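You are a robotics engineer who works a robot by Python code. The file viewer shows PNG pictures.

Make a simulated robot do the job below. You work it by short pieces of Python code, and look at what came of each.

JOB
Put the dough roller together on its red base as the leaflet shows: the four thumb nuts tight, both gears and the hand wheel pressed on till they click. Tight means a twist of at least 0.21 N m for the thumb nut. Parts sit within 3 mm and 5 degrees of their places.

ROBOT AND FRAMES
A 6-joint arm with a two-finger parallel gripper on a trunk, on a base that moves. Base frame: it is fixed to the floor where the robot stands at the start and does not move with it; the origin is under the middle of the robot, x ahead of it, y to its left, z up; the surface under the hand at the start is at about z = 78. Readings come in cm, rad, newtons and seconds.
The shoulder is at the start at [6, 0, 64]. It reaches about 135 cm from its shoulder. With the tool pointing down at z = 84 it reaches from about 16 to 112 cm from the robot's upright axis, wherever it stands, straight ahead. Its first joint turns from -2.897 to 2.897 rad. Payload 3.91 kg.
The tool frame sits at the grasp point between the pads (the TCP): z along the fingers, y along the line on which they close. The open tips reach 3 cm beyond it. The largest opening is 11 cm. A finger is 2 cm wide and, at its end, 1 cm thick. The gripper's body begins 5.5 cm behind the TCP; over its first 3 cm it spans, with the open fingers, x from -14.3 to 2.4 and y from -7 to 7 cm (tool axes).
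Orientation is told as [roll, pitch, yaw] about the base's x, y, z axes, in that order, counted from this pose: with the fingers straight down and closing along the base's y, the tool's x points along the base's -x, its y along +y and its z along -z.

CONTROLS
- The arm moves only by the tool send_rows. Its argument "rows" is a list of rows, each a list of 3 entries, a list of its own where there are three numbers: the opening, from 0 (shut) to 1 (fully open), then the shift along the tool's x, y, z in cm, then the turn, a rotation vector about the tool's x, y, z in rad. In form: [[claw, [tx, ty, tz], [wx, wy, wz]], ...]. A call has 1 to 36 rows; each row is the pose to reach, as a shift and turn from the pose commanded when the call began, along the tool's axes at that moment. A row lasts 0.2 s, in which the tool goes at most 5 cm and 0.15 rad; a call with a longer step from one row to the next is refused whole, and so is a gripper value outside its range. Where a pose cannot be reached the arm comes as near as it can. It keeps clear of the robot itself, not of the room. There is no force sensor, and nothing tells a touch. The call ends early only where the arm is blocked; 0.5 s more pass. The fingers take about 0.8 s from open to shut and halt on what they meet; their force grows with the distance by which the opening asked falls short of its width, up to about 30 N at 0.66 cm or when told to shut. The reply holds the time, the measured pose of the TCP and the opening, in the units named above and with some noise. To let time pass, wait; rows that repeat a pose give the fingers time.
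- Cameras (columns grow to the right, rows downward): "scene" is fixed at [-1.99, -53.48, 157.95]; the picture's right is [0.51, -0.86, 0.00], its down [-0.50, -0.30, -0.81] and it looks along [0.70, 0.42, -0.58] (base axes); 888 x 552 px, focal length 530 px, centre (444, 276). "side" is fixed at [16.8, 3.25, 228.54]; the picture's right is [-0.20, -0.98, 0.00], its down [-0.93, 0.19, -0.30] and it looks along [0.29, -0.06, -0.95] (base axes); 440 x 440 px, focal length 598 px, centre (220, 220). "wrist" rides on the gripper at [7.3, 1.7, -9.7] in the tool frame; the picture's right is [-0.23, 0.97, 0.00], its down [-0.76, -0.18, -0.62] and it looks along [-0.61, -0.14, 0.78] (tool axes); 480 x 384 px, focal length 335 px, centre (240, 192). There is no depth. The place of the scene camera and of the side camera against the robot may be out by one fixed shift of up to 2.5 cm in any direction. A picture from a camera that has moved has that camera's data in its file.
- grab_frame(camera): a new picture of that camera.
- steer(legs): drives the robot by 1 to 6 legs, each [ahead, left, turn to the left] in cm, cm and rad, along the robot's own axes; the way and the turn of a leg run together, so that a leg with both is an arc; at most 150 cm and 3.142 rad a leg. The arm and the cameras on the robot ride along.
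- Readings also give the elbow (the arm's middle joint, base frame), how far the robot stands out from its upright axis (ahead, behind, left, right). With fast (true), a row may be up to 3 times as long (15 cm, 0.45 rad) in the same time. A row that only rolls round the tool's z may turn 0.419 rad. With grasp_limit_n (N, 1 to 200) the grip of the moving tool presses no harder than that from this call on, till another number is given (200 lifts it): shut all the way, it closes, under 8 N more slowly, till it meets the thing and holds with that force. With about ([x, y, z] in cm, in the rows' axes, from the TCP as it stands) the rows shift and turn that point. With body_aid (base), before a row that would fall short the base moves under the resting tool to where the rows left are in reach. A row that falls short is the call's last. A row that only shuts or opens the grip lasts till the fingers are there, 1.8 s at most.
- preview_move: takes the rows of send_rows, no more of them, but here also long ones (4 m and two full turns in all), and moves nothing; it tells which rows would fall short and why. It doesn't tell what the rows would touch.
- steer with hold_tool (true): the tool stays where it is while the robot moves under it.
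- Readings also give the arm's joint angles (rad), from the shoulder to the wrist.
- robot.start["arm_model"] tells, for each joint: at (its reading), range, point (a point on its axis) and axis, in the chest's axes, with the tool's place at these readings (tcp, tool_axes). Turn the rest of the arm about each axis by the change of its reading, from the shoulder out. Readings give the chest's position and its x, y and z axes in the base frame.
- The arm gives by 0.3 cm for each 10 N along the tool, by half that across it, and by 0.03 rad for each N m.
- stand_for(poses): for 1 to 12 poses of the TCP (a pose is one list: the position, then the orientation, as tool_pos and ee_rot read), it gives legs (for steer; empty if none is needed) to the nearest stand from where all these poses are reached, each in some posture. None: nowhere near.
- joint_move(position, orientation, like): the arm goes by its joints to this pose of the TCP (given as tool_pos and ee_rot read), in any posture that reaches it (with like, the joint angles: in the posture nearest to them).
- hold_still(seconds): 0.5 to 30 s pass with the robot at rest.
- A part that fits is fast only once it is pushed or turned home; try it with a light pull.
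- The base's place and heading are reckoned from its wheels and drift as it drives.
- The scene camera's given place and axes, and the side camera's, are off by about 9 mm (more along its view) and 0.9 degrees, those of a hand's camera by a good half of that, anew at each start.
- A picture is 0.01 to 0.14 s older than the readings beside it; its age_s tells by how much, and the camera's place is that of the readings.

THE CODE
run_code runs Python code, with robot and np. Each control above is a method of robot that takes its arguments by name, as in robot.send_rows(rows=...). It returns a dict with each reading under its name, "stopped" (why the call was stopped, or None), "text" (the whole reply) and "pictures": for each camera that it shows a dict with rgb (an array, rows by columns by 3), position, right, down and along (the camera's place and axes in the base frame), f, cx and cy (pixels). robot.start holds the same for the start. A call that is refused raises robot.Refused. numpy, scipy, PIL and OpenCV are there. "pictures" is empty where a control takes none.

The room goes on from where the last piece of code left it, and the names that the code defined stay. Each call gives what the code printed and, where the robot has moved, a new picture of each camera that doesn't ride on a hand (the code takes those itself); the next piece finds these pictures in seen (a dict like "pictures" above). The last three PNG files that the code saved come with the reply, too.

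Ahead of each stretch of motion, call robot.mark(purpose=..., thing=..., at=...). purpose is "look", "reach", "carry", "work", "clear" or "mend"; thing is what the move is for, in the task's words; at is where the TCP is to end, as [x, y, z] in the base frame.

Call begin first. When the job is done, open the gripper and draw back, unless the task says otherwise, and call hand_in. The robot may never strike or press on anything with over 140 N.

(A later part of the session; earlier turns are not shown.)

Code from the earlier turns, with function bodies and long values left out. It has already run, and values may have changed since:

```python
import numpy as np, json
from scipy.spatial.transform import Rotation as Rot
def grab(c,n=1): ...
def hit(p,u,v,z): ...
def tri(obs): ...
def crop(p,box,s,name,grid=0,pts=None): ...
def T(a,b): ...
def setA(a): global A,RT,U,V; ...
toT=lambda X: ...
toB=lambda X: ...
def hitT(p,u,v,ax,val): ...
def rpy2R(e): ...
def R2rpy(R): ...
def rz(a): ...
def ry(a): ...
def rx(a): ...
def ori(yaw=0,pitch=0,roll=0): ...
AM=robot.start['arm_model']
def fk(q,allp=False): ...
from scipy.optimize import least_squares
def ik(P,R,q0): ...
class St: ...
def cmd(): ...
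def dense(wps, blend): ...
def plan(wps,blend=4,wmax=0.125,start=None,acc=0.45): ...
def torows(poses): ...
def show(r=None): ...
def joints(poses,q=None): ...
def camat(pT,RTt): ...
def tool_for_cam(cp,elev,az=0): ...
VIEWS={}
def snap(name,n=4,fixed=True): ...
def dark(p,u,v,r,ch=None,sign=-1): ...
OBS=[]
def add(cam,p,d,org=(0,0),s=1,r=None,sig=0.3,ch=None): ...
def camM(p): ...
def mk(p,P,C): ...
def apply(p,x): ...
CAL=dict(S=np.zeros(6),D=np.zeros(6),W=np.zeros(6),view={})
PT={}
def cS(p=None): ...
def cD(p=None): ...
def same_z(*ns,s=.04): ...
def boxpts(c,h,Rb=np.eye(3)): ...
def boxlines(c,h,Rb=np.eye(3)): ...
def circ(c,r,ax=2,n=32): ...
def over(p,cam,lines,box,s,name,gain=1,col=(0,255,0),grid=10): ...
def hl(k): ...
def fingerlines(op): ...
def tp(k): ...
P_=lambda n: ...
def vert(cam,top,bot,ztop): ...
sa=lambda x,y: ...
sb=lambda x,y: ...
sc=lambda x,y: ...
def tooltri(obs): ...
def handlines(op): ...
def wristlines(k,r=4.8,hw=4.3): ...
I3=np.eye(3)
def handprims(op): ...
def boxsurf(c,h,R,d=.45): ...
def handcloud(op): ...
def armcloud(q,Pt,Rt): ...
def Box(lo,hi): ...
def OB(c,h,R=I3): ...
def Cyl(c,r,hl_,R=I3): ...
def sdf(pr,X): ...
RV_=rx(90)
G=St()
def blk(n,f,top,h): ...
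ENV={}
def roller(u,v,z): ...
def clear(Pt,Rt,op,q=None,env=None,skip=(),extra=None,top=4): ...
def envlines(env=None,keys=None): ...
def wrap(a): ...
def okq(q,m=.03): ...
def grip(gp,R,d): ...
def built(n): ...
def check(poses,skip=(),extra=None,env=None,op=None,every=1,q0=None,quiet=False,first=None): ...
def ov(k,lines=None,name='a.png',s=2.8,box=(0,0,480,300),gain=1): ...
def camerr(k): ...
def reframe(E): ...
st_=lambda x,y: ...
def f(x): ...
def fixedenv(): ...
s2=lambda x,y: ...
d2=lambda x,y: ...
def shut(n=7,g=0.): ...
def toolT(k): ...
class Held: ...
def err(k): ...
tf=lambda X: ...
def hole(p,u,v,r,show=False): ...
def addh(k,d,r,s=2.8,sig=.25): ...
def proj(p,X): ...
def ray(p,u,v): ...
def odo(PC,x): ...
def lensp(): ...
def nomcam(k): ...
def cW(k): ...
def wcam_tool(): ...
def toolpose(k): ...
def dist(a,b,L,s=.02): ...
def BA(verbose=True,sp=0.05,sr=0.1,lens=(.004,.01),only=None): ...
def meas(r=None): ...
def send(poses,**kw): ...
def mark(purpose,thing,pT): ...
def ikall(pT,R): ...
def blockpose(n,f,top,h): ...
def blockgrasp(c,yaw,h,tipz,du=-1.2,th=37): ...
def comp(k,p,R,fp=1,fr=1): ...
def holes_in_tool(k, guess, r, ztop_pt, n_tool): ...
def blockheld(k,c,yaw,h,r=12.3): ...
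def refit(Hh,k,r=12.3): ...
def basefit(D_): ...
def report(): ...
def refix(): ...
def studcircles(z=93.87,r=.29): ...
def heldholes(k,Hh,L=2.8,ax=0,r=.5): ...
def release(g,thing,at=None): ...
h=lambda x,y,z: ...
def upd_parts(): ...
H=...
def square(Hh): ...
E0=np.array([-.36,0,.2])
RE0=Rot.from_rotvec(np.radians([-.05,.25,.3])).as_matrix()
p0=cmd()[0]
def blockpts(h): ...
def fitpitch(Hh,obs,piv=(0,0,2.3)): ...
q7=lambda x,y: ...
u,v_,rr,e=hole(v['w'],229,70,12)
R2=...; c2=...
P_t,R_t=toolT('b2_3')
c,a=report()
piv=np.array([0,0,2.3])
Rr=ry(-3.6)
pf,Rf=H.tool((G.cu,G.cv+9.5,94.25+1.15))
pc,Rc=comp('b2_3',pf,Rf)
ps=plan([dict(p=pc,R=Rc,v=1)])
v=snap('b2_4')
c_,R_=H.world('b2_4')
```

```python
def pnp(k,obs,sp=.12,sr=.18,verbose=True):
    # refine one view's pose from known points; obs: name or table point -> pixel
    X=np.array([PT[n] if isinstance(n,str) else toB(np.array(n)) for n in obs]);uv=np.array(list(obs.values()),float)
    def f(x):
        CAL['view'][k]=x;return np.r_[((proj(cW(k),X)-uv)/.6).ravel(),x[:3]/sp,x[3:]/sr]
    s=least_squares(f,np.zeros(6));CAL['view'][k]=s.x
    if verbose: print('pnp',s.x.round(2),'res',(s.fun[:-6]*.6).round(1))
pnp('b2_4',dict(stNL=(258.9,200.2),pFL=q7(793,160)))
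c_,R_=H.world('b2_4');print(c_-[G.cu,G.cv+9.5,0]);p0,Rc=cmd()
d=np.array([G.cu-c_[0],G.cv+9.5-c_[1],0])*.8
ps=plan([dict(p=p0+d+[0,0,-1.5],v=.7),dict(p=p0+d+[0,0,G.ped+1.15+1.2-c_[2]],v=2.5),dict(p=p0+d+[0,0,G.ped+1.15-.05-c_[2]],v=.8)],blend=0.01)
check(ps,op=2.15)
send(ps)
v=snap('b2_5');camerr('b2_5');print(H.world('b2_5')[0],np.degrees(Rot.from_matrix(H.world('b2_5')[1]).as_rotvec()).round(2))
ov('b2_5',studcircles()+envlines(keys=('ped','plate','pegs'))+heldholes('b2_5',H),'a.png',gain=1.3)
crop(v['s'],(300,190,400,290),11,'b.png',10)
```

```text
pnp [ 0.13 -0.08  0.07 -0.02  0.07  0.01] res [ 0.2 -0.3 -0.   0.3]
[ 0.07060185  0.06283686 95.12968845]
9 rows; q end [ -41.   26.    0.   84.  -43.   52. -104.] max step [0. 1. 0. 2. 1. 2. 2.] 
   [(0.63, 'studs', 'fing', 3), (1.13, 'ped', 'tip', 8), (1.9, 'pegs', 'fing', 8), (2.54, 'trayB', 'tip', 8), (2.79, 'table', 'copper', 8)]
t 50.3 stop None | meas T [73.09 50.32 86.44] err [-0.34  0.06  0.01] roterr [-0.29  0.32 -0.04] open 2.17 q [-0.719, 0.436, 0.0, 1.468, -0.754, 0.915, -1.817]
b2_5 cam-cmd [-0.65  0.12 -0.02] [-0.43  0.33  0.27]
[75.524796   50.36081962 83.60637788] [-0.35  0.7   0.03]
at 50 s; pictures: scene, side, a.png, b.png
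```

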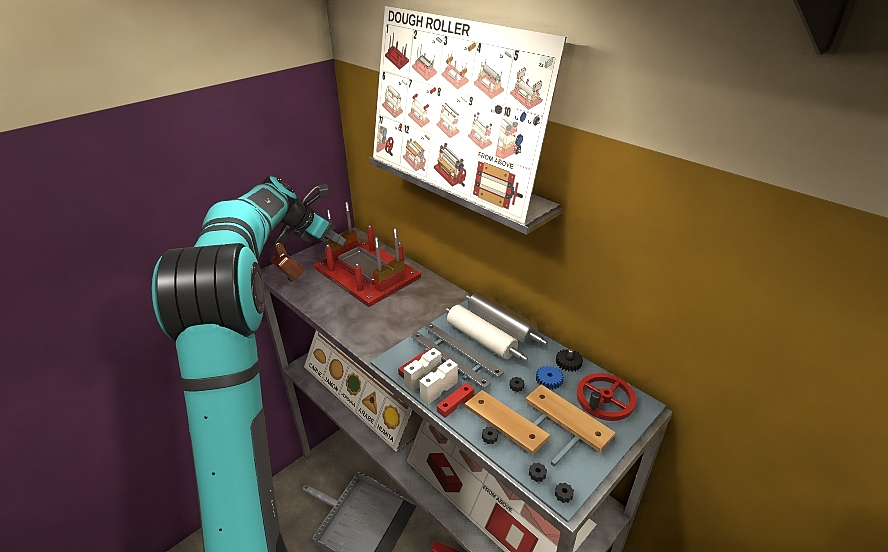

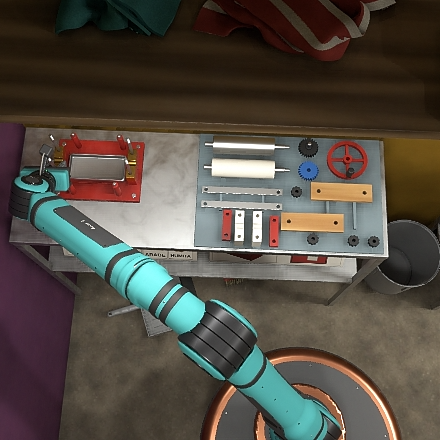

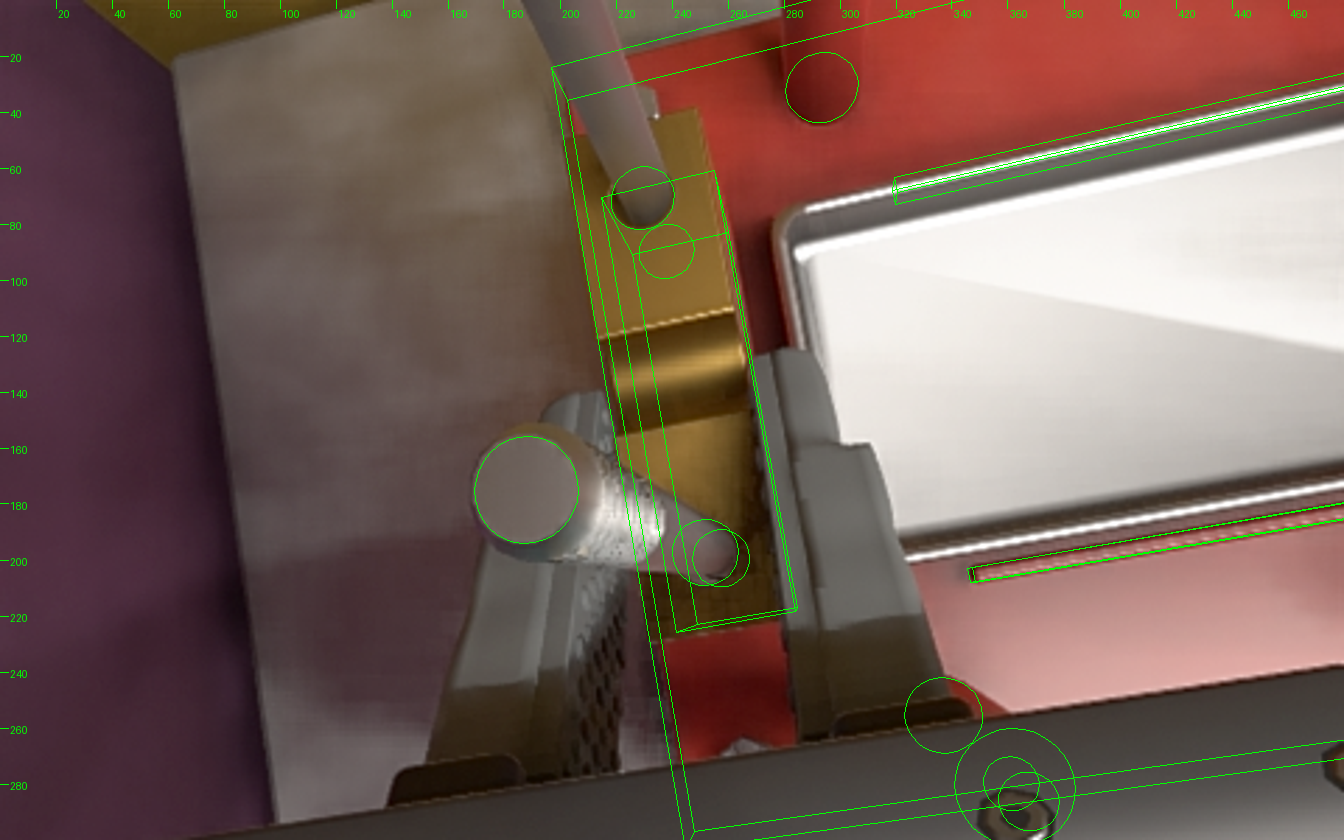

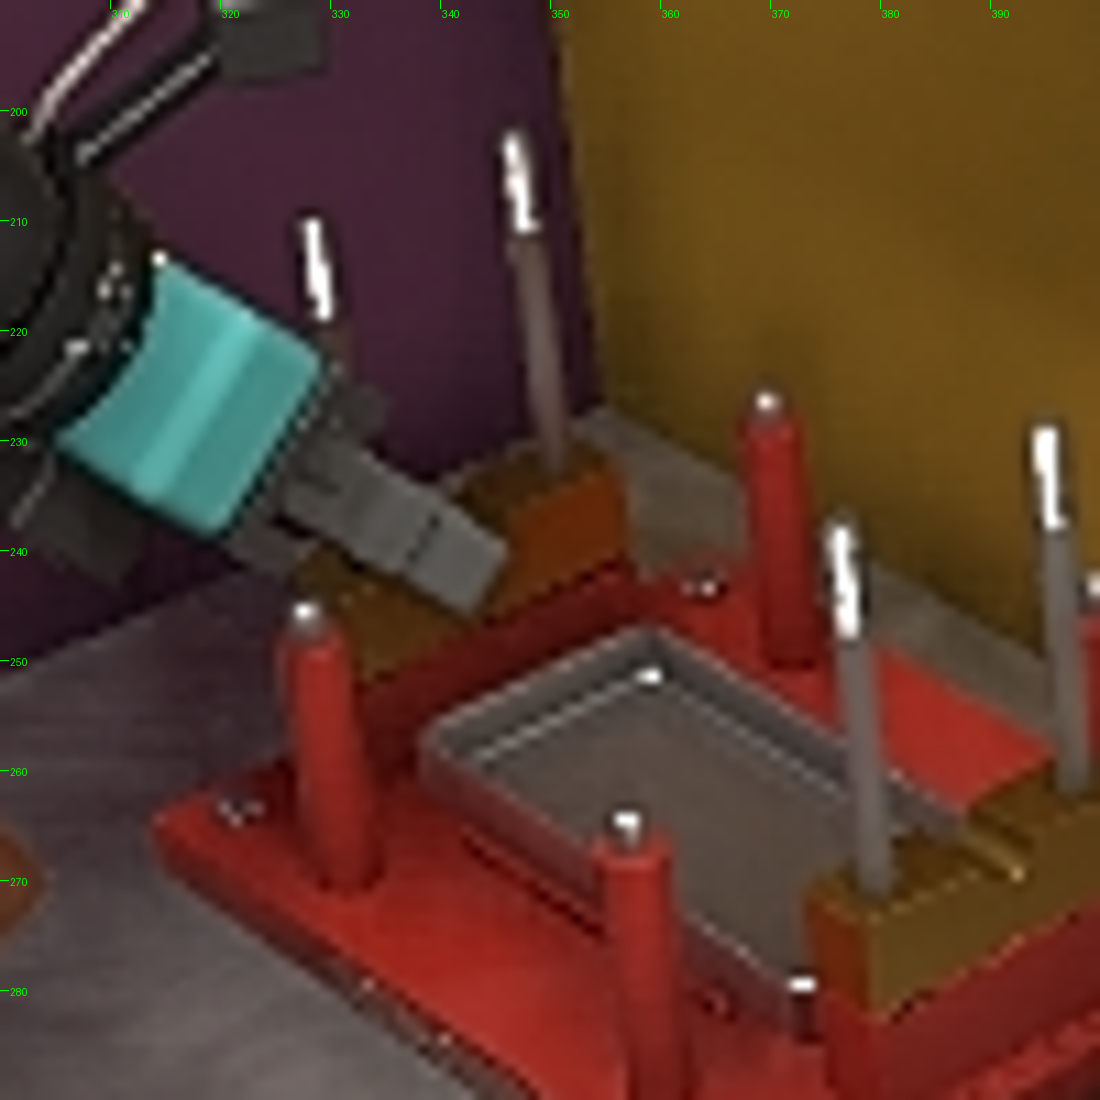

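```python
ENV['brassL']=[OB((G.cu,G.cv+9.5,83.56),(4,1.09,1.15))];ENV['brassR']=[OB((G.cu,G.cv-9.5,83.56),(4,1.09,1.15))];G.lw=62.4;refix()
cs,cd,cw,c3=cS(),cD(),cW('start'),cW('b1_3')
t_=lambda o:(lambda X,r:(toT(X).round(2),np.round(r,1).tolist()))(*tri(o))
print('wR',t_([(cs,*sa(1136,519)),(cd,262+28.2,128+42.5),(cw,774/2.8,537/2.8)]))
print('sR',t_([(cs,*sa(1272,407)),(cd,262+27.8,128+19.4),(cw,766/2.8,625/2.8)]))
print('wL',t_([(cs,*sa(570,165)),(cd,190+83/6,110+342/6),(c3,1224/2.8,279/2.8)]))
print('sL',t_([(cs,*sa(709,76)),(cd,190+89/6,110+204/6),(cw,1153/2.8,626/2.8),(c3,1187/2.8,59/2.8)]))
def roller(u,v,z): return [Cyl((u,v,z),2.4,8.2,RV_),Cyl((u,v-.95,z),.42,11.4,RV_)]
ENV['steel']=roller(83.35,2.4,81.3);ENV['wroll']=roller(76.65,2.35,81.35)
def rolltool(c,th,pitch=0,d=2.0):
    R=ry(-th)@ori(90,pitch);return grip(c,R,d),R
for th in(8,12,16,20):
    p,R=rolltool((83.35,2.4,81.3),th);print('pick',th,clear(p,R,5.5,ikall(p,R)[0],skip=('steel',)))
for pit in(0,8):
  for th in(15,25,35):
    res={}
    for z in(84.7,88,91,95):
        p,R=rolltool((G.cu,G.cv,z),th,pit)
        for d,k,n in clear(p,R,5.6,ikall(p,R)[0],top=5): res[(k,n)]=min(d,res.get((k,n),9))
    print('place',pit,th,sorted([(d,)+k for k,d in res.items()])[:4])
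```

```text
wR (array([ 76.53, -10.  ,  81.36]), [[-0.3, 0.0], [-0.2, -0.0], [-0.6, 0.2]])
sR (array([83.25, -9.93, 81.2 ]), [[-0.2, 0.1], [-0.1, -0.0], [-0.2, 0.2]])
wL (array([76.74, 12.85, 81.29]), [[0.3, 0.1], [-0.3, -0.3], [0.5, 1.1]])
sL (array([83.26, 12.85, 81.31]), [[0.2, 0.1], [-0.2, 0.2], [-0.2, 0.6], [-0.1, 0.9]])
pick 8 [(-1.11, 'shelf', 'forearm'), (-0.05, 'wall', 'body'), (0.24, 'wroll', 'fing'), (0.7, 'leaflet', 'forearm')]
pick 12 [(-0.17, 'shelf', 'forearm'), (0.02, 'wroll', 'fing'), (0.53, 'wall', 'body'), (0.86, 'mat', 'tip')]
pick 16 [(-0.16, 'wroll', 'fing'), (0.57, 'wall', 'tip'), (0.63, 'mat', 'tip'), (1.08, 'shelf', 'forearm')]
pick 20 [(-0.31, 'wroll', 'fing'), (0.4, 'mat', 'tip'), (0.58, 'wall', 'tip'), (1.08, 'table', 'tip')]
place 0 15 [(0.23, 'studs', 'copper'), (0.73, 'shelf', 'body'), (1.77, 'trayB', 'tip'), (2.44, 'leaflet', 'body')]
place 0 25 [(0.17, 'studs', 'copper'), (1.21, 'trayB', 'tip'), (1.64, 'shelf', 'body'), (2.32, 'plate', 'tip')]
place 0 35 [(0.53, 'studs', 'copper'), (0.72, 'trayB', 'tip'), (2.12, 'plate', 'tip'), (3.51, 'shelf', 'body')]
place 8 15 [(-0.32, 'studs', 'copper'), (0.63, 'shelf', 'body'), (1.65, 'trayB', 'tip'), (1.74, 'shelf', 'wrist')]
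place 8 25 [(-0.29, 'studs', 'copper'), (1.09, 'trayB', 'tip'), (1.5, 'shelf', 'body'), (2.23, 'plate', 'tip')]
place 8 35 [(0.35, 'studs', 'copper'), (0.62, 'trayB', 'tip'), (2.08, 'plate', 'tip'), (2.76, 'pegs', 'body')]
at 50 s; pictures: none, as the robot has not moved
```

```python
ENV['steel']=roller(83.25,2.4,81.28);ENV['wroll']=roller(76.62,2.37,81.32)
for pit in(-15,-22,-28):
  for th in(9,12,15):
    p,R=rolltool((83.25,2.4,81.28),th,pit,2.15);print('pick',pit,th,clear(p,R,5.3,ikall(p,R)[0],skip=('steel',)))
  for th in(5,15,25):
    res={}
    for z in(84.7,88,91,95):
        p,R=rolltool((G.cu,G.cv,z),th,pit,2.15)
        for d,k,n in clear(p,R,5.6,ikall(p,R)[0],top=5): res[(k,n)]=min(d,res.get((k,n),9))
    print('place',pit,th,sorted([(d,)+k for k,d in res.items()])[:4])
k='b2_0';Pt,Rt=toolT(k);X,r,nm=armcloud(np.array(VIEWS[k]['r']['joint angles']),Pt,Rt);F=X[nm=='forearm'];rr=r[nm=='forearm']
over(VIEWS[k]['s'],cS(),[toB(circ(F[i],rr[i],F[1]-F[0])) for i in range(0,16,2)],(200,320,620,530),3.2,'a.png')
```

```text
pick -15 9 [(-0.38, 'shelf', 'forearm'), (0.08, 'wall', 'body'), (0.15, 'wroll', 'fing'), (0.96, 'mat', 'tip')]
pick -15 12 [(0.02, 'wroll', 'fing'), (0.26, 'shelf', 'forearm'), (0.48, 'wall', 'body'), (0.78, 'mat', 'tip')]
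pick -15 15 [(-0.1, 'wroll', 'fing'), (0.61, 'mat', 'tip'), (0.74, 'wall', 'tip'), (1.08, 'shelf', 'forearm')]
place -15 5 [(1.91, 'studs', 'aux'), (2.27, 'studs', 'copper'), (2.32, 'trayB', 'tip'), (3.01, 'shelf', 'cam')]
place -15 15 [(1.69, 'trayB', 'tip'), (1.8, 'studs', 'arm2'), (2.23, 'studs', 'copper'), (2.7, 'plate', 'tip')]
place -15 25 [(1.14, 'trayB', 'tip'), (1.88, 'studs', 'aux'), (2.19, 'studs', 'copper'), (2.27, 'plate', 'tip')]
pick -22 9 [(-0.01, 'wall', 'body'), (0.1, 'wroll', 'fing'), (0.35, 'shelf', 'forearm'), (0.88, 'mat', 'tip')]
pick -22 12 [(-0.01, 'wroll', 'fing'), (0.36, 'wall', 'body'), (0.7, 'mat', 'tip'), (0.86, 'shelf', 'forearm')]
pick -22 15 [(-0.1, 'wroll', 'fing'), (0.53, 'mat', 'tip'), (0.72, 'wall', 'tip'), (1.21, 'table', 'tip')]
place -22 5 [(0.57, 'studs', 'aux'), (2.24, 'trayB', 'tip'), (2.75, 'studs', 'copper'), (2.93, 'brassL', 'copper')]
place -22 15 [(0.55, 'studs', 'aux'), (1.61, 'trayB', 'tip'), (2.55, 'pegs', 'body'), (2.63, 'plate', 'tip')]
place -22 25 [(0.53, 'studs', 'aux'), (1.06, 'trayB', 'tip'), (1.59, 'pegs', 'body'), (2.21, 'plate', 'tip')]
pick -28 9 [(-0.1, 'wall', 'body'), (0.07, 'wroll', 'fing'), (0.82, 'mat', 'tip'), (1.06, 'shelf', 'forearm')]
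pick -28 12 [(-0.01, 'wroll', 'fing'), (0.25, 'wall', 'body'), (0.65, 'mat', 'tip'), (1.33, 'table', 'tip')]
pick -28 15 [(-0.1, 'wroll', 'fing'), (0.48, 'mat', 'tip'), (0.6, 'wall', 'body'), (1.16, 'table', 'tip')]
place -28 5 [(-0.07, 'studs', 'aux'), (2.18, 'brassL', 'copper'), (2.18, 'trayB', 'tip'), (3.05, 'pegs', 'body')]
place -28 15 [(-0.31, 'studs', 'aux'), (1.56, 'trayB', 'tip'), (1.91, 'pegs', 'body'), (2.28, 'brassL', 'copper')]
place -28 25 [(-0.34, 'studs', 'aux'), (0.87, 'pegs', 'body'), (1.01, 'trayB', 'tip'), (2.17, 'plate', 'tip')]
at 50 s; pictures: a.png
```

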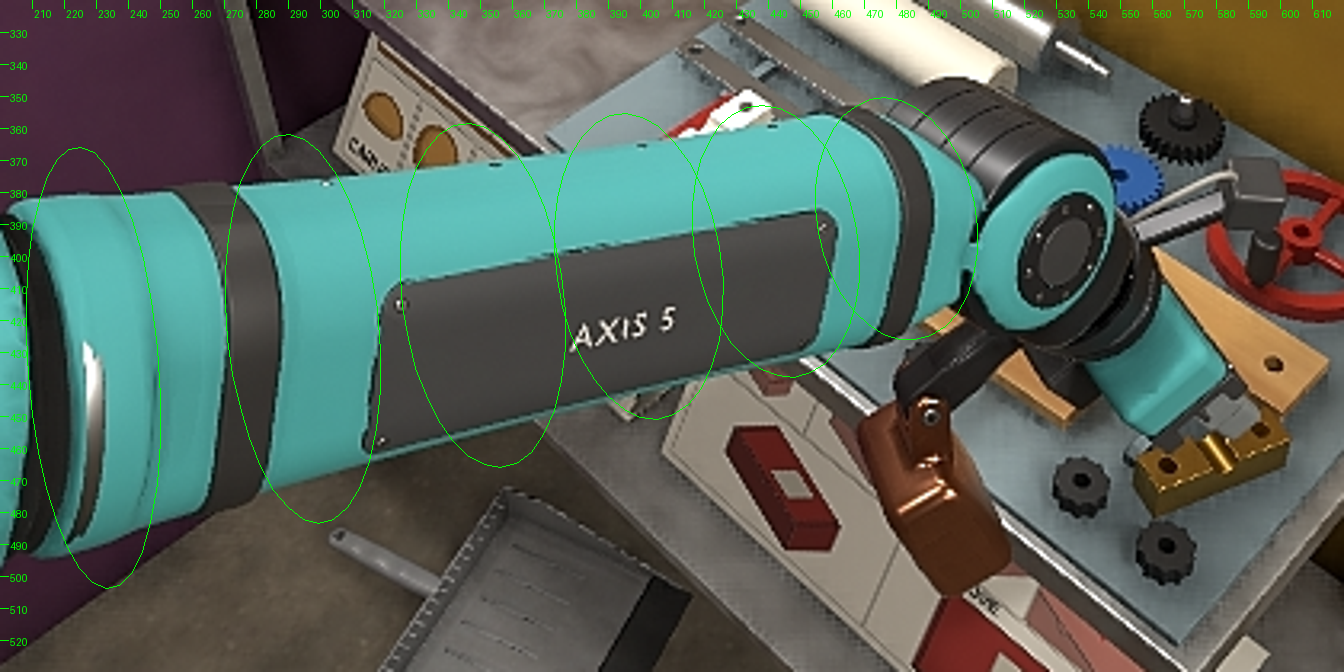

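```python
def armcloud(q,Pt,Rt):
    _,_,pts,Rs=fk(q,True);ax=toT(Rs[4][0]@np.array(AM['axis'][5]));c=Pt-20.5*Rt[:,2];fa=toT(Rs[4][0]@np.array(AM['axis'][4]))
    X=[circ(c+ax*s,rr,ax,24) for s,rr in((-4.4,2.6),(-3.6,4.1),(-1.8,4.1),(0,4.1),(1.8,4.1),(3.6,4.1),(4.4,2.6))];X=np.concatenate(X);r=[0]*len(X);nm=['wrist']*len(X)
    F=np.array([c-fa*s for s in np.linspace(5.5,50,16)]);return np.r_[X,F],np.r_[r,np.linspace(4.4,5.8,16)],np.array(nm+['forearm']*16)
def rollin(c,th,s,pit=-17,d=2.15):
    p,R=rolltool(c,th,pit,d);return p+s*(ry(-th)@[0,0,1]),R
cS_=np.array([83.25,2.4,81.28])
for th,s_ in[(14,0),(16,1),(18,1.8),(21,3),(26,4.5),(32,7),(35,12)]:
    p,R=rollin(cS_,th,s_);print(th,s_,p.round(1),clear(p,R,5.3,ikall(p,R)[0],top=3))
pl,Rl=rollin(cS_+[0,-4.5,0],33,12.5);c=camat(pl,Rl);print(pl,proj(c,toB([(83.25,10.6,83.7),(83.25,-5.8,83.7),(76.6,10.6,83.7),(76.6,-5.8,83.7),(83.25,12.85,81.3)])).round())
p0,Rc=cmd()
rel=[(p0,Rc,.28)]
ps=plan([dict(p=p0-8*Rc[:,2],v=3),dict(p=(63,25,96),R=ori(150,-28),g=.4),dict(p=pl+[-3,2,1],R=Rl,g=.48),dict(p=pl)],blend=[4,10,2],start=(p0,Rc,.28));check(ps,first=rel[0])
```

```text
14 0 [82.8  3.  83.3] [(-0.06, 'wroll', 'fing'), (0.25, 'steel', 'tip'), (0.64, 'mat', 'tip')]
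16 1 [82.4  3.  84.2] [(0.03, 'wroll', 'fing'), (0.25, 'steel', 'tip'), (0.51, 'shelf', 'wrist')]
18 1.8 [82.1  3.  84.9] [(0.01, 'shelf', 'wrist'), (0.24, 'wroll', 'fing'), (0.34, 'steel', 'tip')]
21 3 [81.4  3.  86. ] [(-0.2, 'shelf', 'wrist'), (0.13, 'wroll', 'tip'), (0.86, 'steel', 'tip')]
26 4.5 [80.4  3.  87.2] [(-0.06, 'wroll', 'tip'), (1.11, 'shelf', 'wrist'), (1.91, 'steel', 'tip')]
32 7 [78.5  3.  89. ] [(0.65, 'wroll', 'tip'), (4.04, 'shelf', 'wrist'), (4.06, 'steel', 'tip')]
35 12 [75.2  3.  92.8] [(4.87, 'wroll', 'tip'), (5.23, 'shelf', 'body'), (6.94, 'leaflet', 'body')]
[75.32220413 -1.47140083 93.4877351 ] [[264. 265.]
 [217.  62.]
 [340. 283.]
 [306.  39.]
 [283. 271.]]
20 rows; q end [ -9.   0.   0. 109. -36.  52. -45.] max step [3. 3. 0. 3. 2. 3. 6.] 
   [(0.42, 'brassL', 'tip', 0), (0.82, 'studs', 'tip', 2), (1.74, 'pegs', 'fing', 1), (1.87, 'ped', 'tip', 0), (3.23, 'trayB', 'tip', 0), (3.48, 'table', 'copper', 0)]
at 50 s; pictures: none, as the robot has not moved
```

```python
for pit in(-24,-28):
  print('pitch',pit)
  for s_ in(0,1,2,3,4,5.5):
    best=None
    for th in np.arange(10,32,2):
      for du in(0,.15,.4,.8):
        if s_<2 and du>.16: continue
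        p,R=rollin(cS_+[du,0,0],th,s_,pit,2.25);cl=clear(p,R,5.25,ikall(p,R)[0],top=3)
        sc_=min(d-(0 if k in('wroll','steel') else .5) for d,k,n in cl)
        if best is None or sc_>best[0]: best=(sc_,th,du,cl)
    print(s_,best)
  for th in(0,4,8,15):
    res={}
    for z in(84.7,88,91,95):
        p,R=rolltool((G.cu,G.cv-.2,z),th,pit,2.25)
        for d,k,n in clear(p,R,5.6,ikall(p,R)[0],top=5): res[(k,n)]=min(d,res.get((k,n),9))
    print('place',pit,th,sorted([(d,)+k for k,d in res.items()])[:4])
```

```text
pitch -24
0 (0.04, np.int64(16), 0.15, [(0.04, 'wroll', 'fing'), (0.08, 'steel', 'tip'), (0.55, 'mat', 'tip')])
1 (0.15, np.int64(14), 0, [(0.15, 'wroll', 'fing'), (0.23, 'steel', 'tip'), (0.84, 'wall', 'body')])
2 (0.21, np.int64(20), 0.15, [(0.21, 'wroll', 'fing'), (0.23, 'steel', 'tip'), (0.87, 'shelf', 'wrist')])
3 (0.38, np.int64(24), 0.4, [(0.38, 'wroll', 'tip'), (0.46, 'steel', 'tip'), (1.08, 'shelf', 'wrist')])
4 (0.6299999999999999, np.int64(26), 0.8, [(0.64, 'wroll', 'tip'), (0.79, 'steel', 'tip'), (1.13, 'shelf', 'wrist')])
5.5 (0.65, np.int64(28), 0.8, [(0.65, 'wroll', 'tip'), (1.46, 'shelf', 'wrist'), (2.07, 'steel', 'tip')])
place -24 0 [(0.9, 'studs', 'aux'), (2.11, 'shelf', 'cam'), (2.53, 'brassL', 'copper'), (2.63, 'trayB', 'tip')]
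place -24 4 [(0.48, 'studs', 'aux'), (2.37, 'trayB', 'tip'), (2.59, 'brassL', 'copper'), (2.69, 'studs', 'copper')]
place -24 8 [(0.4, 'studs', 'aux'), (2.11, 'trayB', 'tip'), (2.65, 'brassL', 'copper'), (2.69, 'studs', 'copper')]
place -24 15 [(0.4, 'studs', 'aux'), (1.68, 'trayB', 'tip'), (2.45, 'pegs', 'body'), (2.65, 'studs', 'copper')]
pitch -28
0 (0.010000000000000009, np.int64(16), 0.15, [(0.04, 'wroll', 'fing'), (0.08, 'steel', 'tip'), (0.51, 'mat', 'tip')])
1 (0.1, np.int64(14), 0, [(0.1, 'wroll', 'fing'), (0.23, 'steel', 'tip'), (0.75, 'wall', 'body')])
2 (0.34, np.int64(16), 0, [(0.34, 'wroll', 'tip'), (0.36, 'steel', 'tip'), (0.88, 'shelf', 'wrist')])
3 (0.43, np.int64(22), 0.4, [(0.43, 'steel', 'tip'), (0.48, 'wroll', 'tip'), (0.95, 'shelf', 'wrist')])
4 (0.64, np.int64(26), 0.8, [(0.64, 'wroll', 'tip'), (0.76, 'steel', 'tip'), (1.52, 'shelf', 'wrist')])
5.5 (0.64, np.int64(28), 0.8, [(0.64, 'wroll', 'tip'), (1.76, 'shelf', 'wrist'), (2.03, 'steel', 'tip')])
place -28 0 [(0.66, 'studs', 'aux'), (2.04, 'brassL', 'copper'), (2.29, 'shelf', 'cam'), (2.59, 'trayB', 'tip')]
place -28 4 [(0.09, 'studs', 'aux'), (2.09, 'brassL', 'copper'), (2.33, 'trayB', 'tip'), (3.26, 'pegs', 'body')]
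place -28 8 [(-0.2, 'studs', 'aux'), (2.07, 'trayB', 'tip'), (2.13, 'brassL', 'copper'), (2.81, 'pegs', 'body')]
place -28 15 [(-0.2, 'studs', 'aux'), (1.64, 'trayB', 'tip'), (2.01, 'pegs', 'body'), (2.2, 'brassL', 'copper')]
at 50 s; pictures: none, as the robot has not moved
```

```python
pl,Rl=rollin(cS_+[0,-.3,0],32,15,-25,2.25);c=camat(pl,Rl);print(pl,proj(c,toB([(83.25,10.6,83.7),(83.25,-5.8,83.7),(76.6,10.6,83.7),(76.6,-5.8,83.7),(83.25,12.85,81.3)])).round())
ps=plan([dict(p=p0-8*Rc[:,2],v=3),dict(p=(63,25,97),R=ori(150,-32),g=.4),dict(p=pl,R=Rl,g=.48)],blend=[4,12],start=(p0,Rc,.28));check(ps,first=rel[0])
release(.28,'second brass bearing block',p0-7*Rc[:,2])
mark('reach','steel roller',rollin(cS_,15,0,-25,2.25)[0])
send(ps)
v=snap('s_0');camerr('s_0')
ov('s_0',envlines(keys=('steel','wroll','tie2')),'a.png');ov('s_0',None,'b.png')
crop(v['s'],(300,190,430,320),9,'c.png',10)
```

```text
[74.22060364  3.05089109 95.73005478] [[259. 232.]
 [216.  28.]
 [333. 237.]
 [294.  -7.]
 [278. 245.]]
19 rows; q end [-15.   2.   0. 105. -42.  64. -39.] max step [2. 3. 0. 3. 1. 3. 6.] 
   [(0.42, 'brassL', 'tip', 0), (0.8, 'studs', 'tip', 2), (1.74, 'pegs', 'fing', 0), (1.88, 'ped', 'tip', 0), (3.24, 'trayB', 'tip', 0), (3.49, 'table', 'copper', 0), (3.66, 'shelf', 'body', 18)]
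t 51.6 stop None | meas T [73.07 50.21 86.47] err [-0.36 -0.05  0.04] roterr [-0.16 -0.03 -0.21] open 3.08 q [-0.719, 0.433, 0.0, 1.473, -0.761, 0.908, -1.808]
t 56.3 stop None | meas T [74.08  2.91 95.88] err [-0.14 -0.14  0.15] roterr [0.21 0.26 0.15] open 5.24 q [-0.262, 0.031, 0.0, 1.829, -0.724, 1.117, -0.686]
s_0 cam-cmd [-0.2   0.01  0.2 ] [0.09 0.23 0.49]
at 56 s; pictures: scene, side, a.png, b.png, c.png
```

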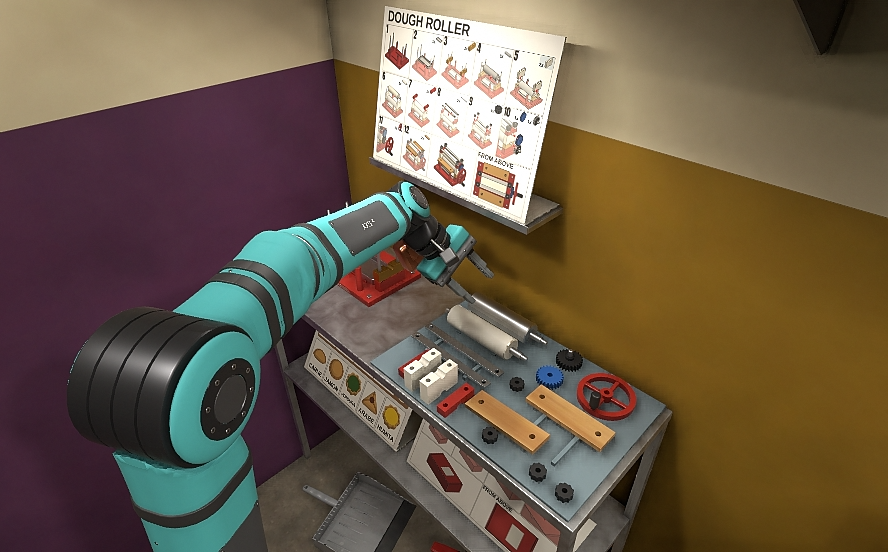

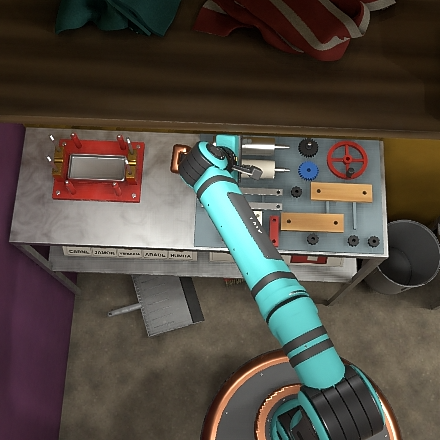

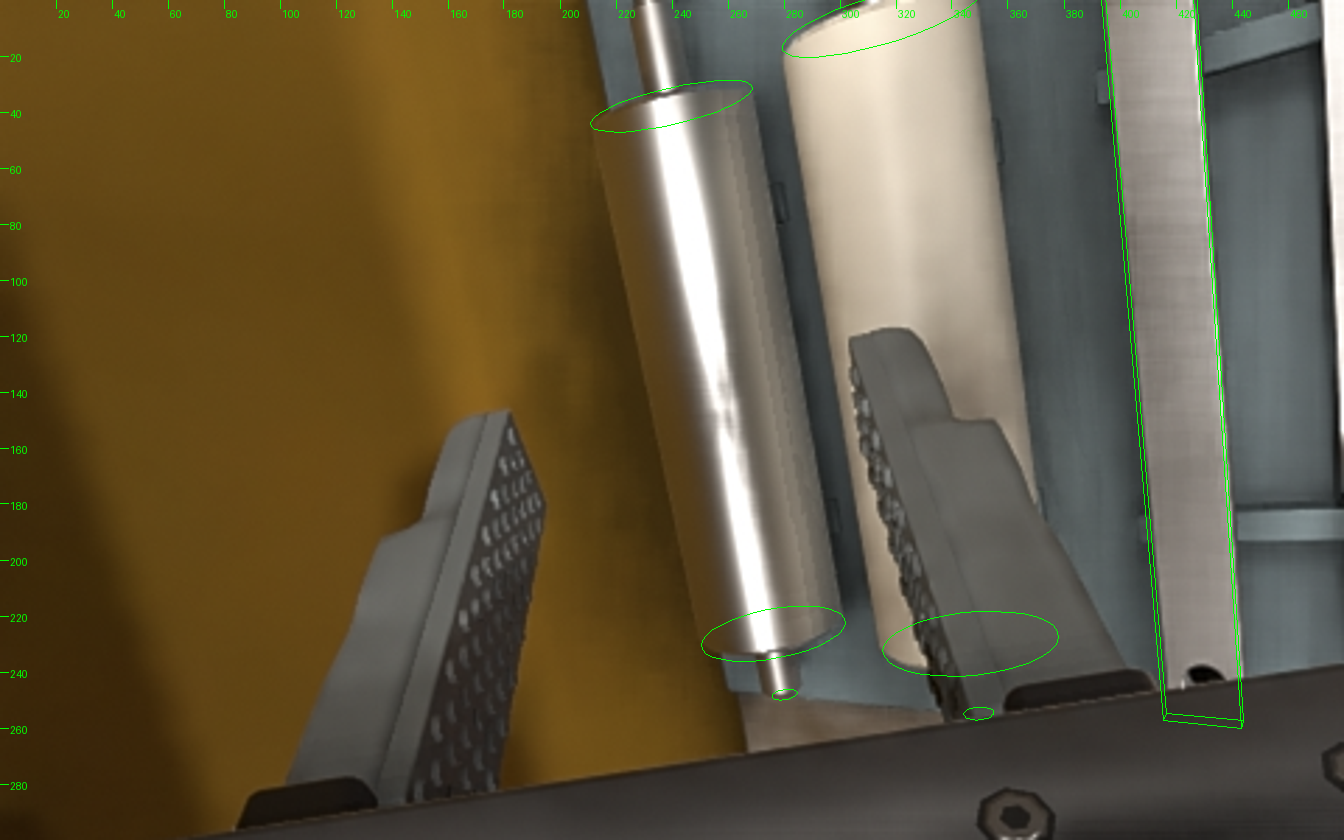

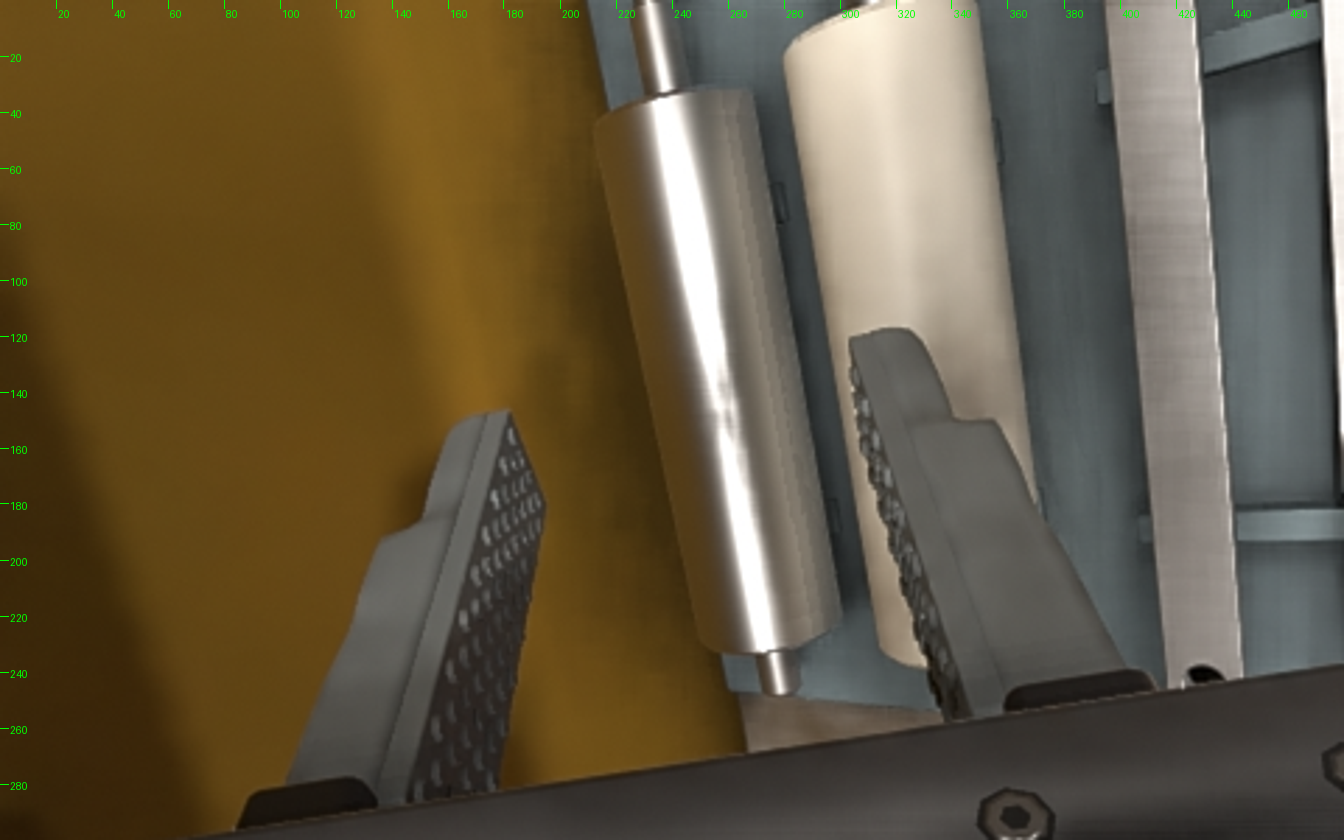

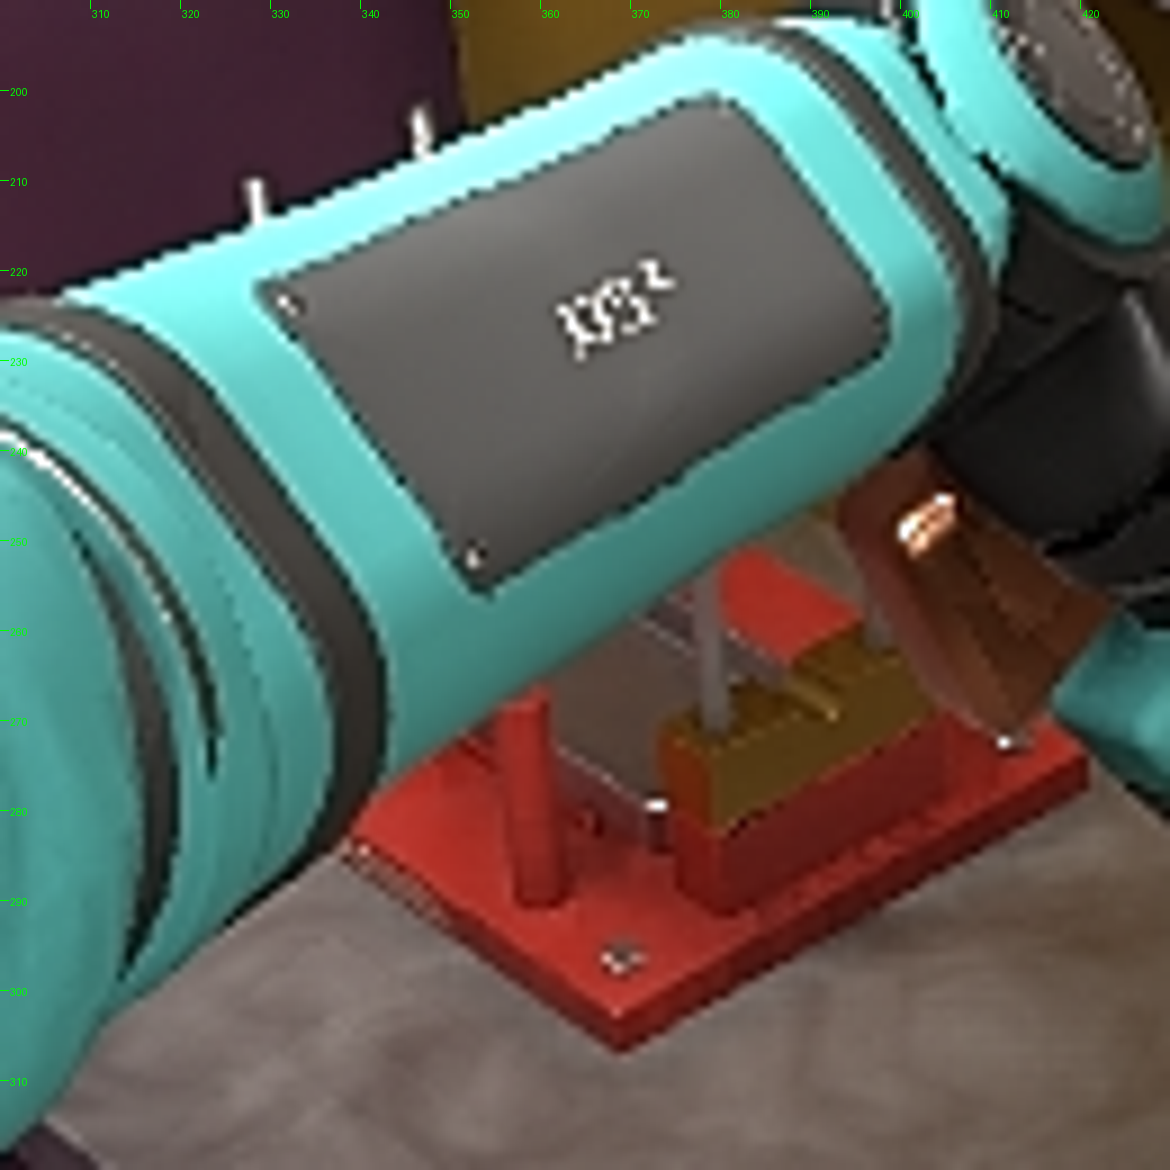

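```python
def fitroller(cam,sides,ends,x0,z=None,s=2.8):
    def f(x):
        c=np.array([x[0],x[1],x[5] if z is None else z]);ax=rz(x[4])@[0,1,0];r=[]
        for a,b in sides:
            o,d=ray(cam,a/s,b/s);o=toT(o);d=toT(d);n=np.cross(d,ax);r.append(abs((o-c)@n)/np.linalg.norm(n)-x[2])
        for a,b,sg in ends:
            o,d=ray(cam,a/s,b/s);o=toT(o);d=toT(d);pp=lambda w:w-ax*(w@ax);A_,B_=pp(o-c),pp(d);disc=(A_@B_)**2-(B_@B_)*(A_@A_-x[2]**2)
            t=(-(A_@B_)-np.sqrt(max(disc,0)))/(B_@B_);r.append((o+t*d-c)@ax-sg*x[3])
        return np.array(r)
    s_=least_squares(f,x0);print(s_.x.round(2),s_.fun.round(2));return s_.x
c=cW('s_0')
SR=fitroller(c,[(598,150),(650,400),(697,625),(757,110),(800,370),(842,600)],[(630,103,-1),(680,93,-1),(730,89,-1),(730,652,1),(765,653,1),(805,644,1)],[83.2,2.4,2.4,8,0],81.3)
WR=fitroller(c,[(786,80),(815,250),(873,620),(982,10),(1010,250),(1030,450)],[(810,33,-1),(850,10,-1),(900,665,1)],[76.6,2.4,2.4,8,0],81.3)
print(hitT(c,590/2.8,0,2,78.68),hitT(c,728/2.8,685/2.8,2,78.68),hitT(c,748/2.8,750/2.8,2,78.))
ov('s_0',None,'a.png',s=9,box=(200,0,360,110),gain=1.3);ov('s_0',None,'b.png',s=9,box=(230,160,390,265),gain=1.3)
```

```text
[83.22  2.36  2.38  7.99 -0.13] [-0.01  0.    0.01  0.02 -0.04  0.03 -0.08  0.01  0.07 -0.05  0.02  0.02]
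[76.72  2.38  2.39  8.05 -0.54] [ 0.03 -0.02 -0.    0.    0.03 -0.03  0.06 -0.06 -0.  ]
[ 87.45166363 -10.51685034  78.68      ] [87.61643523 14.04700142 78.68      ] [87.82955411 17.21890691 78.        ]
at 56 s; pictures: a.png, b.png
```

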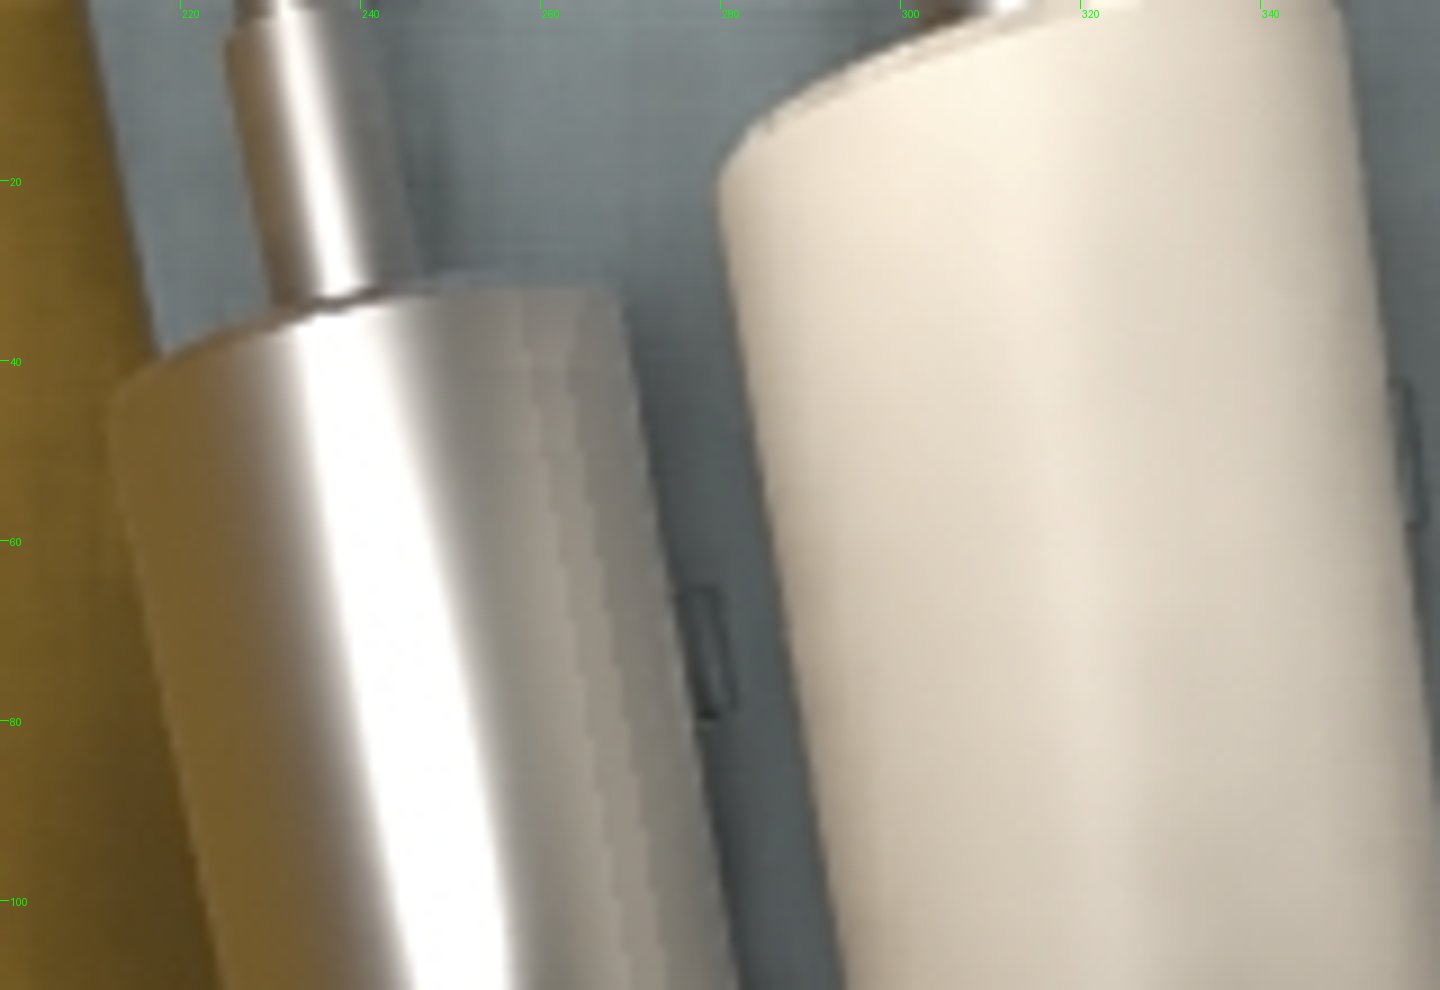

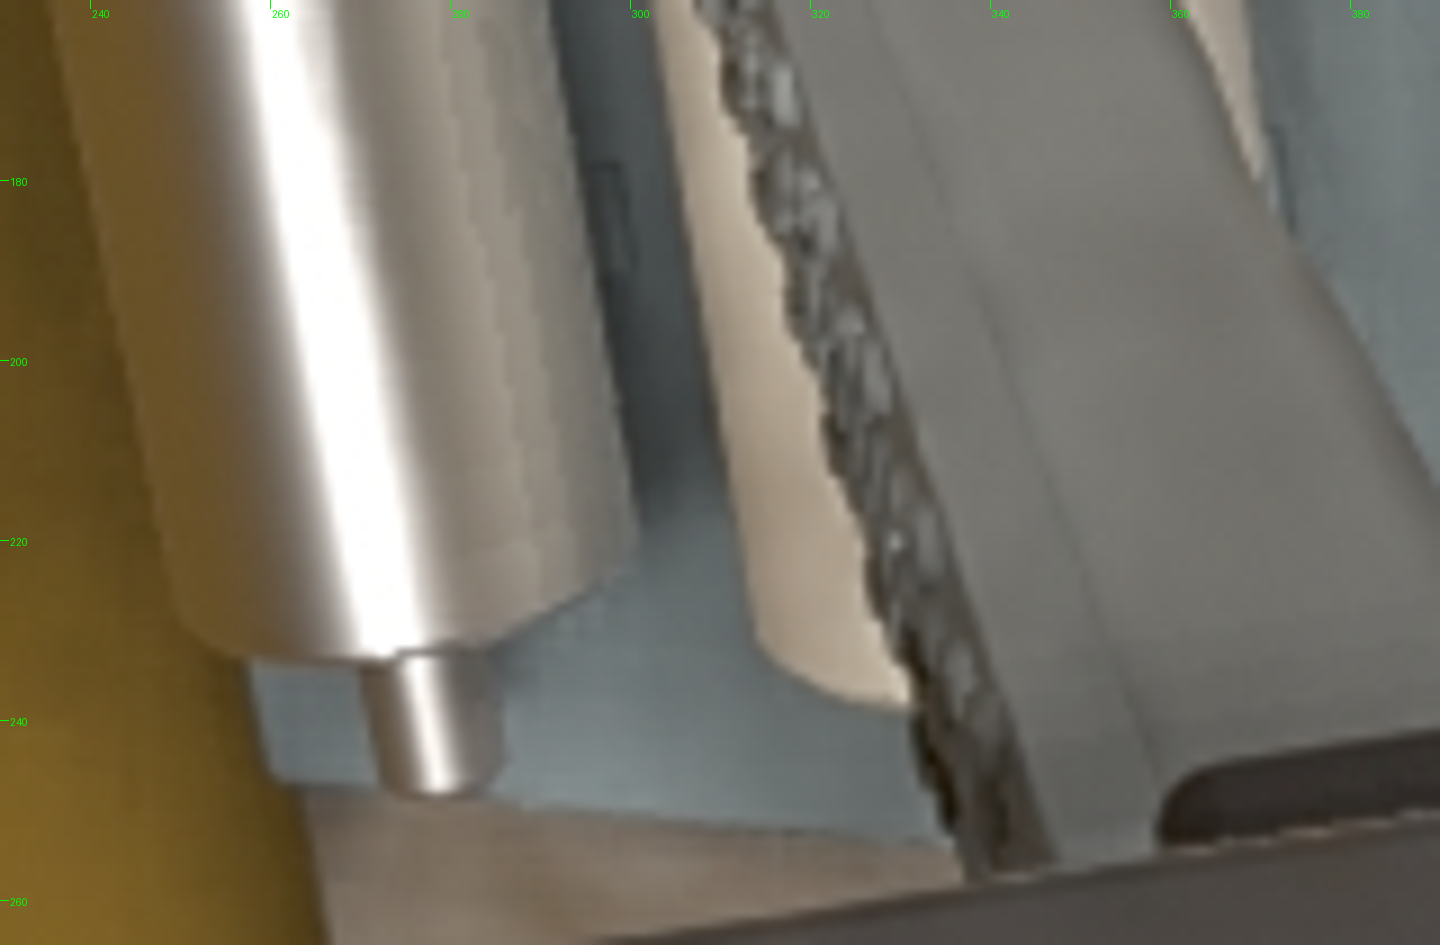

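```python
def roller(u,v,z,yaw=0): R=rz(yaw)@RV_;return [Cyl((u,v,z),2.39,8.03,R),Cyl(np.array([u,v,z])+rz(yaw)@[0,.15,0],.65,10.35,R),Cyl(np.array([u,v,z])+rz(yaw)@[0,-11,0],.45,1.3,R)]
ENV['steel']=roller(83.22,2.36,81.3);ENV['wroll']=roller(76.72,2.38,81.3,-.4);G.wall=87.7;refix()
cS_=np.array([83.22,2.2,81.3]);e_,Re_=err('s_0');e_=np.array([-.17,-.06,.17]);Re_=Rot.from_rotvec(np.radians([.1,.22,.35])).as_matrix()
def RI(th,s,du=0): return rollin(cS_+[du,0,0],th,s,-25,2.5)
wp=[(28,5.5,.8),(25.5,4,.7),(22.5,3,.4)]
mk_=lambda L,e,Re,v_=1.2:[dict(p=RI(*w)[0]-e,R=Re.T@RI(*w)[1],v=v_ if w[1]<5 else 3,g=.475) for w in L]
check(plan(mk_(wp+[(18,2,.12),(14.5,1,0),(13.5,0,0)],0,I3),blend=.5))
ps=plan(mk_(wp,e_,Re_),blend=.8)
send(ps)
v=snap('s_1');camerr('s_1');print(toolT('s_1')[0]-RI(*wp[-1])[0],meas()[0]-RI(*wp[-1])[0])
ov('s_1',[toB(np.array([[u+2.39*np.cos(a),vv,81.3+2.39*np.sin(a)] for a in np.linspace(0,6.29,40)])) for u in(83.22,76.72) for vv in(-2,2.4,6)],'a.png')
over(v['s'],cS(),envlines(keys=('shelf',)),(400,180,580,370),6,'b.png')
```

```text
9 rows; q end [-10.  17.   0.  97. -31.  67. -52.] max step [1. 2. 0. 2. 4. 3. 5.] 
   [(-0.1, 'wroll', 'fing', 8), (0.21, 'steel', 'tip', 7), (0.38, 'shelf', 'wrist', 6), (0.5, 'wall', 'body', 8), (0.93, 'mat', 'tip', 8), (1.61, 'table', 'tip', 8), (2.16, 'leaflet', 'wrist', 6)]
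t 58.3 stop None | meas T [81.51  3.29 86.18] err [-0.27 -0.03  0.19] roterr [-0.15  0.09  0.08] open 5.24 q [-0.199, 0.22, 0.0, 1.758, -0.646, 1.093, -0.768]
s_1 cam-cmd [-0.34 -0.01 -0.03] [-0.13  0.09  0.3 ]
[-0.16865538  0.04609834 -0.19909315] [-0.09785802  0.03177453  0.01506337]
at 58 s; pictures: scene, side, a.png, b.png
```

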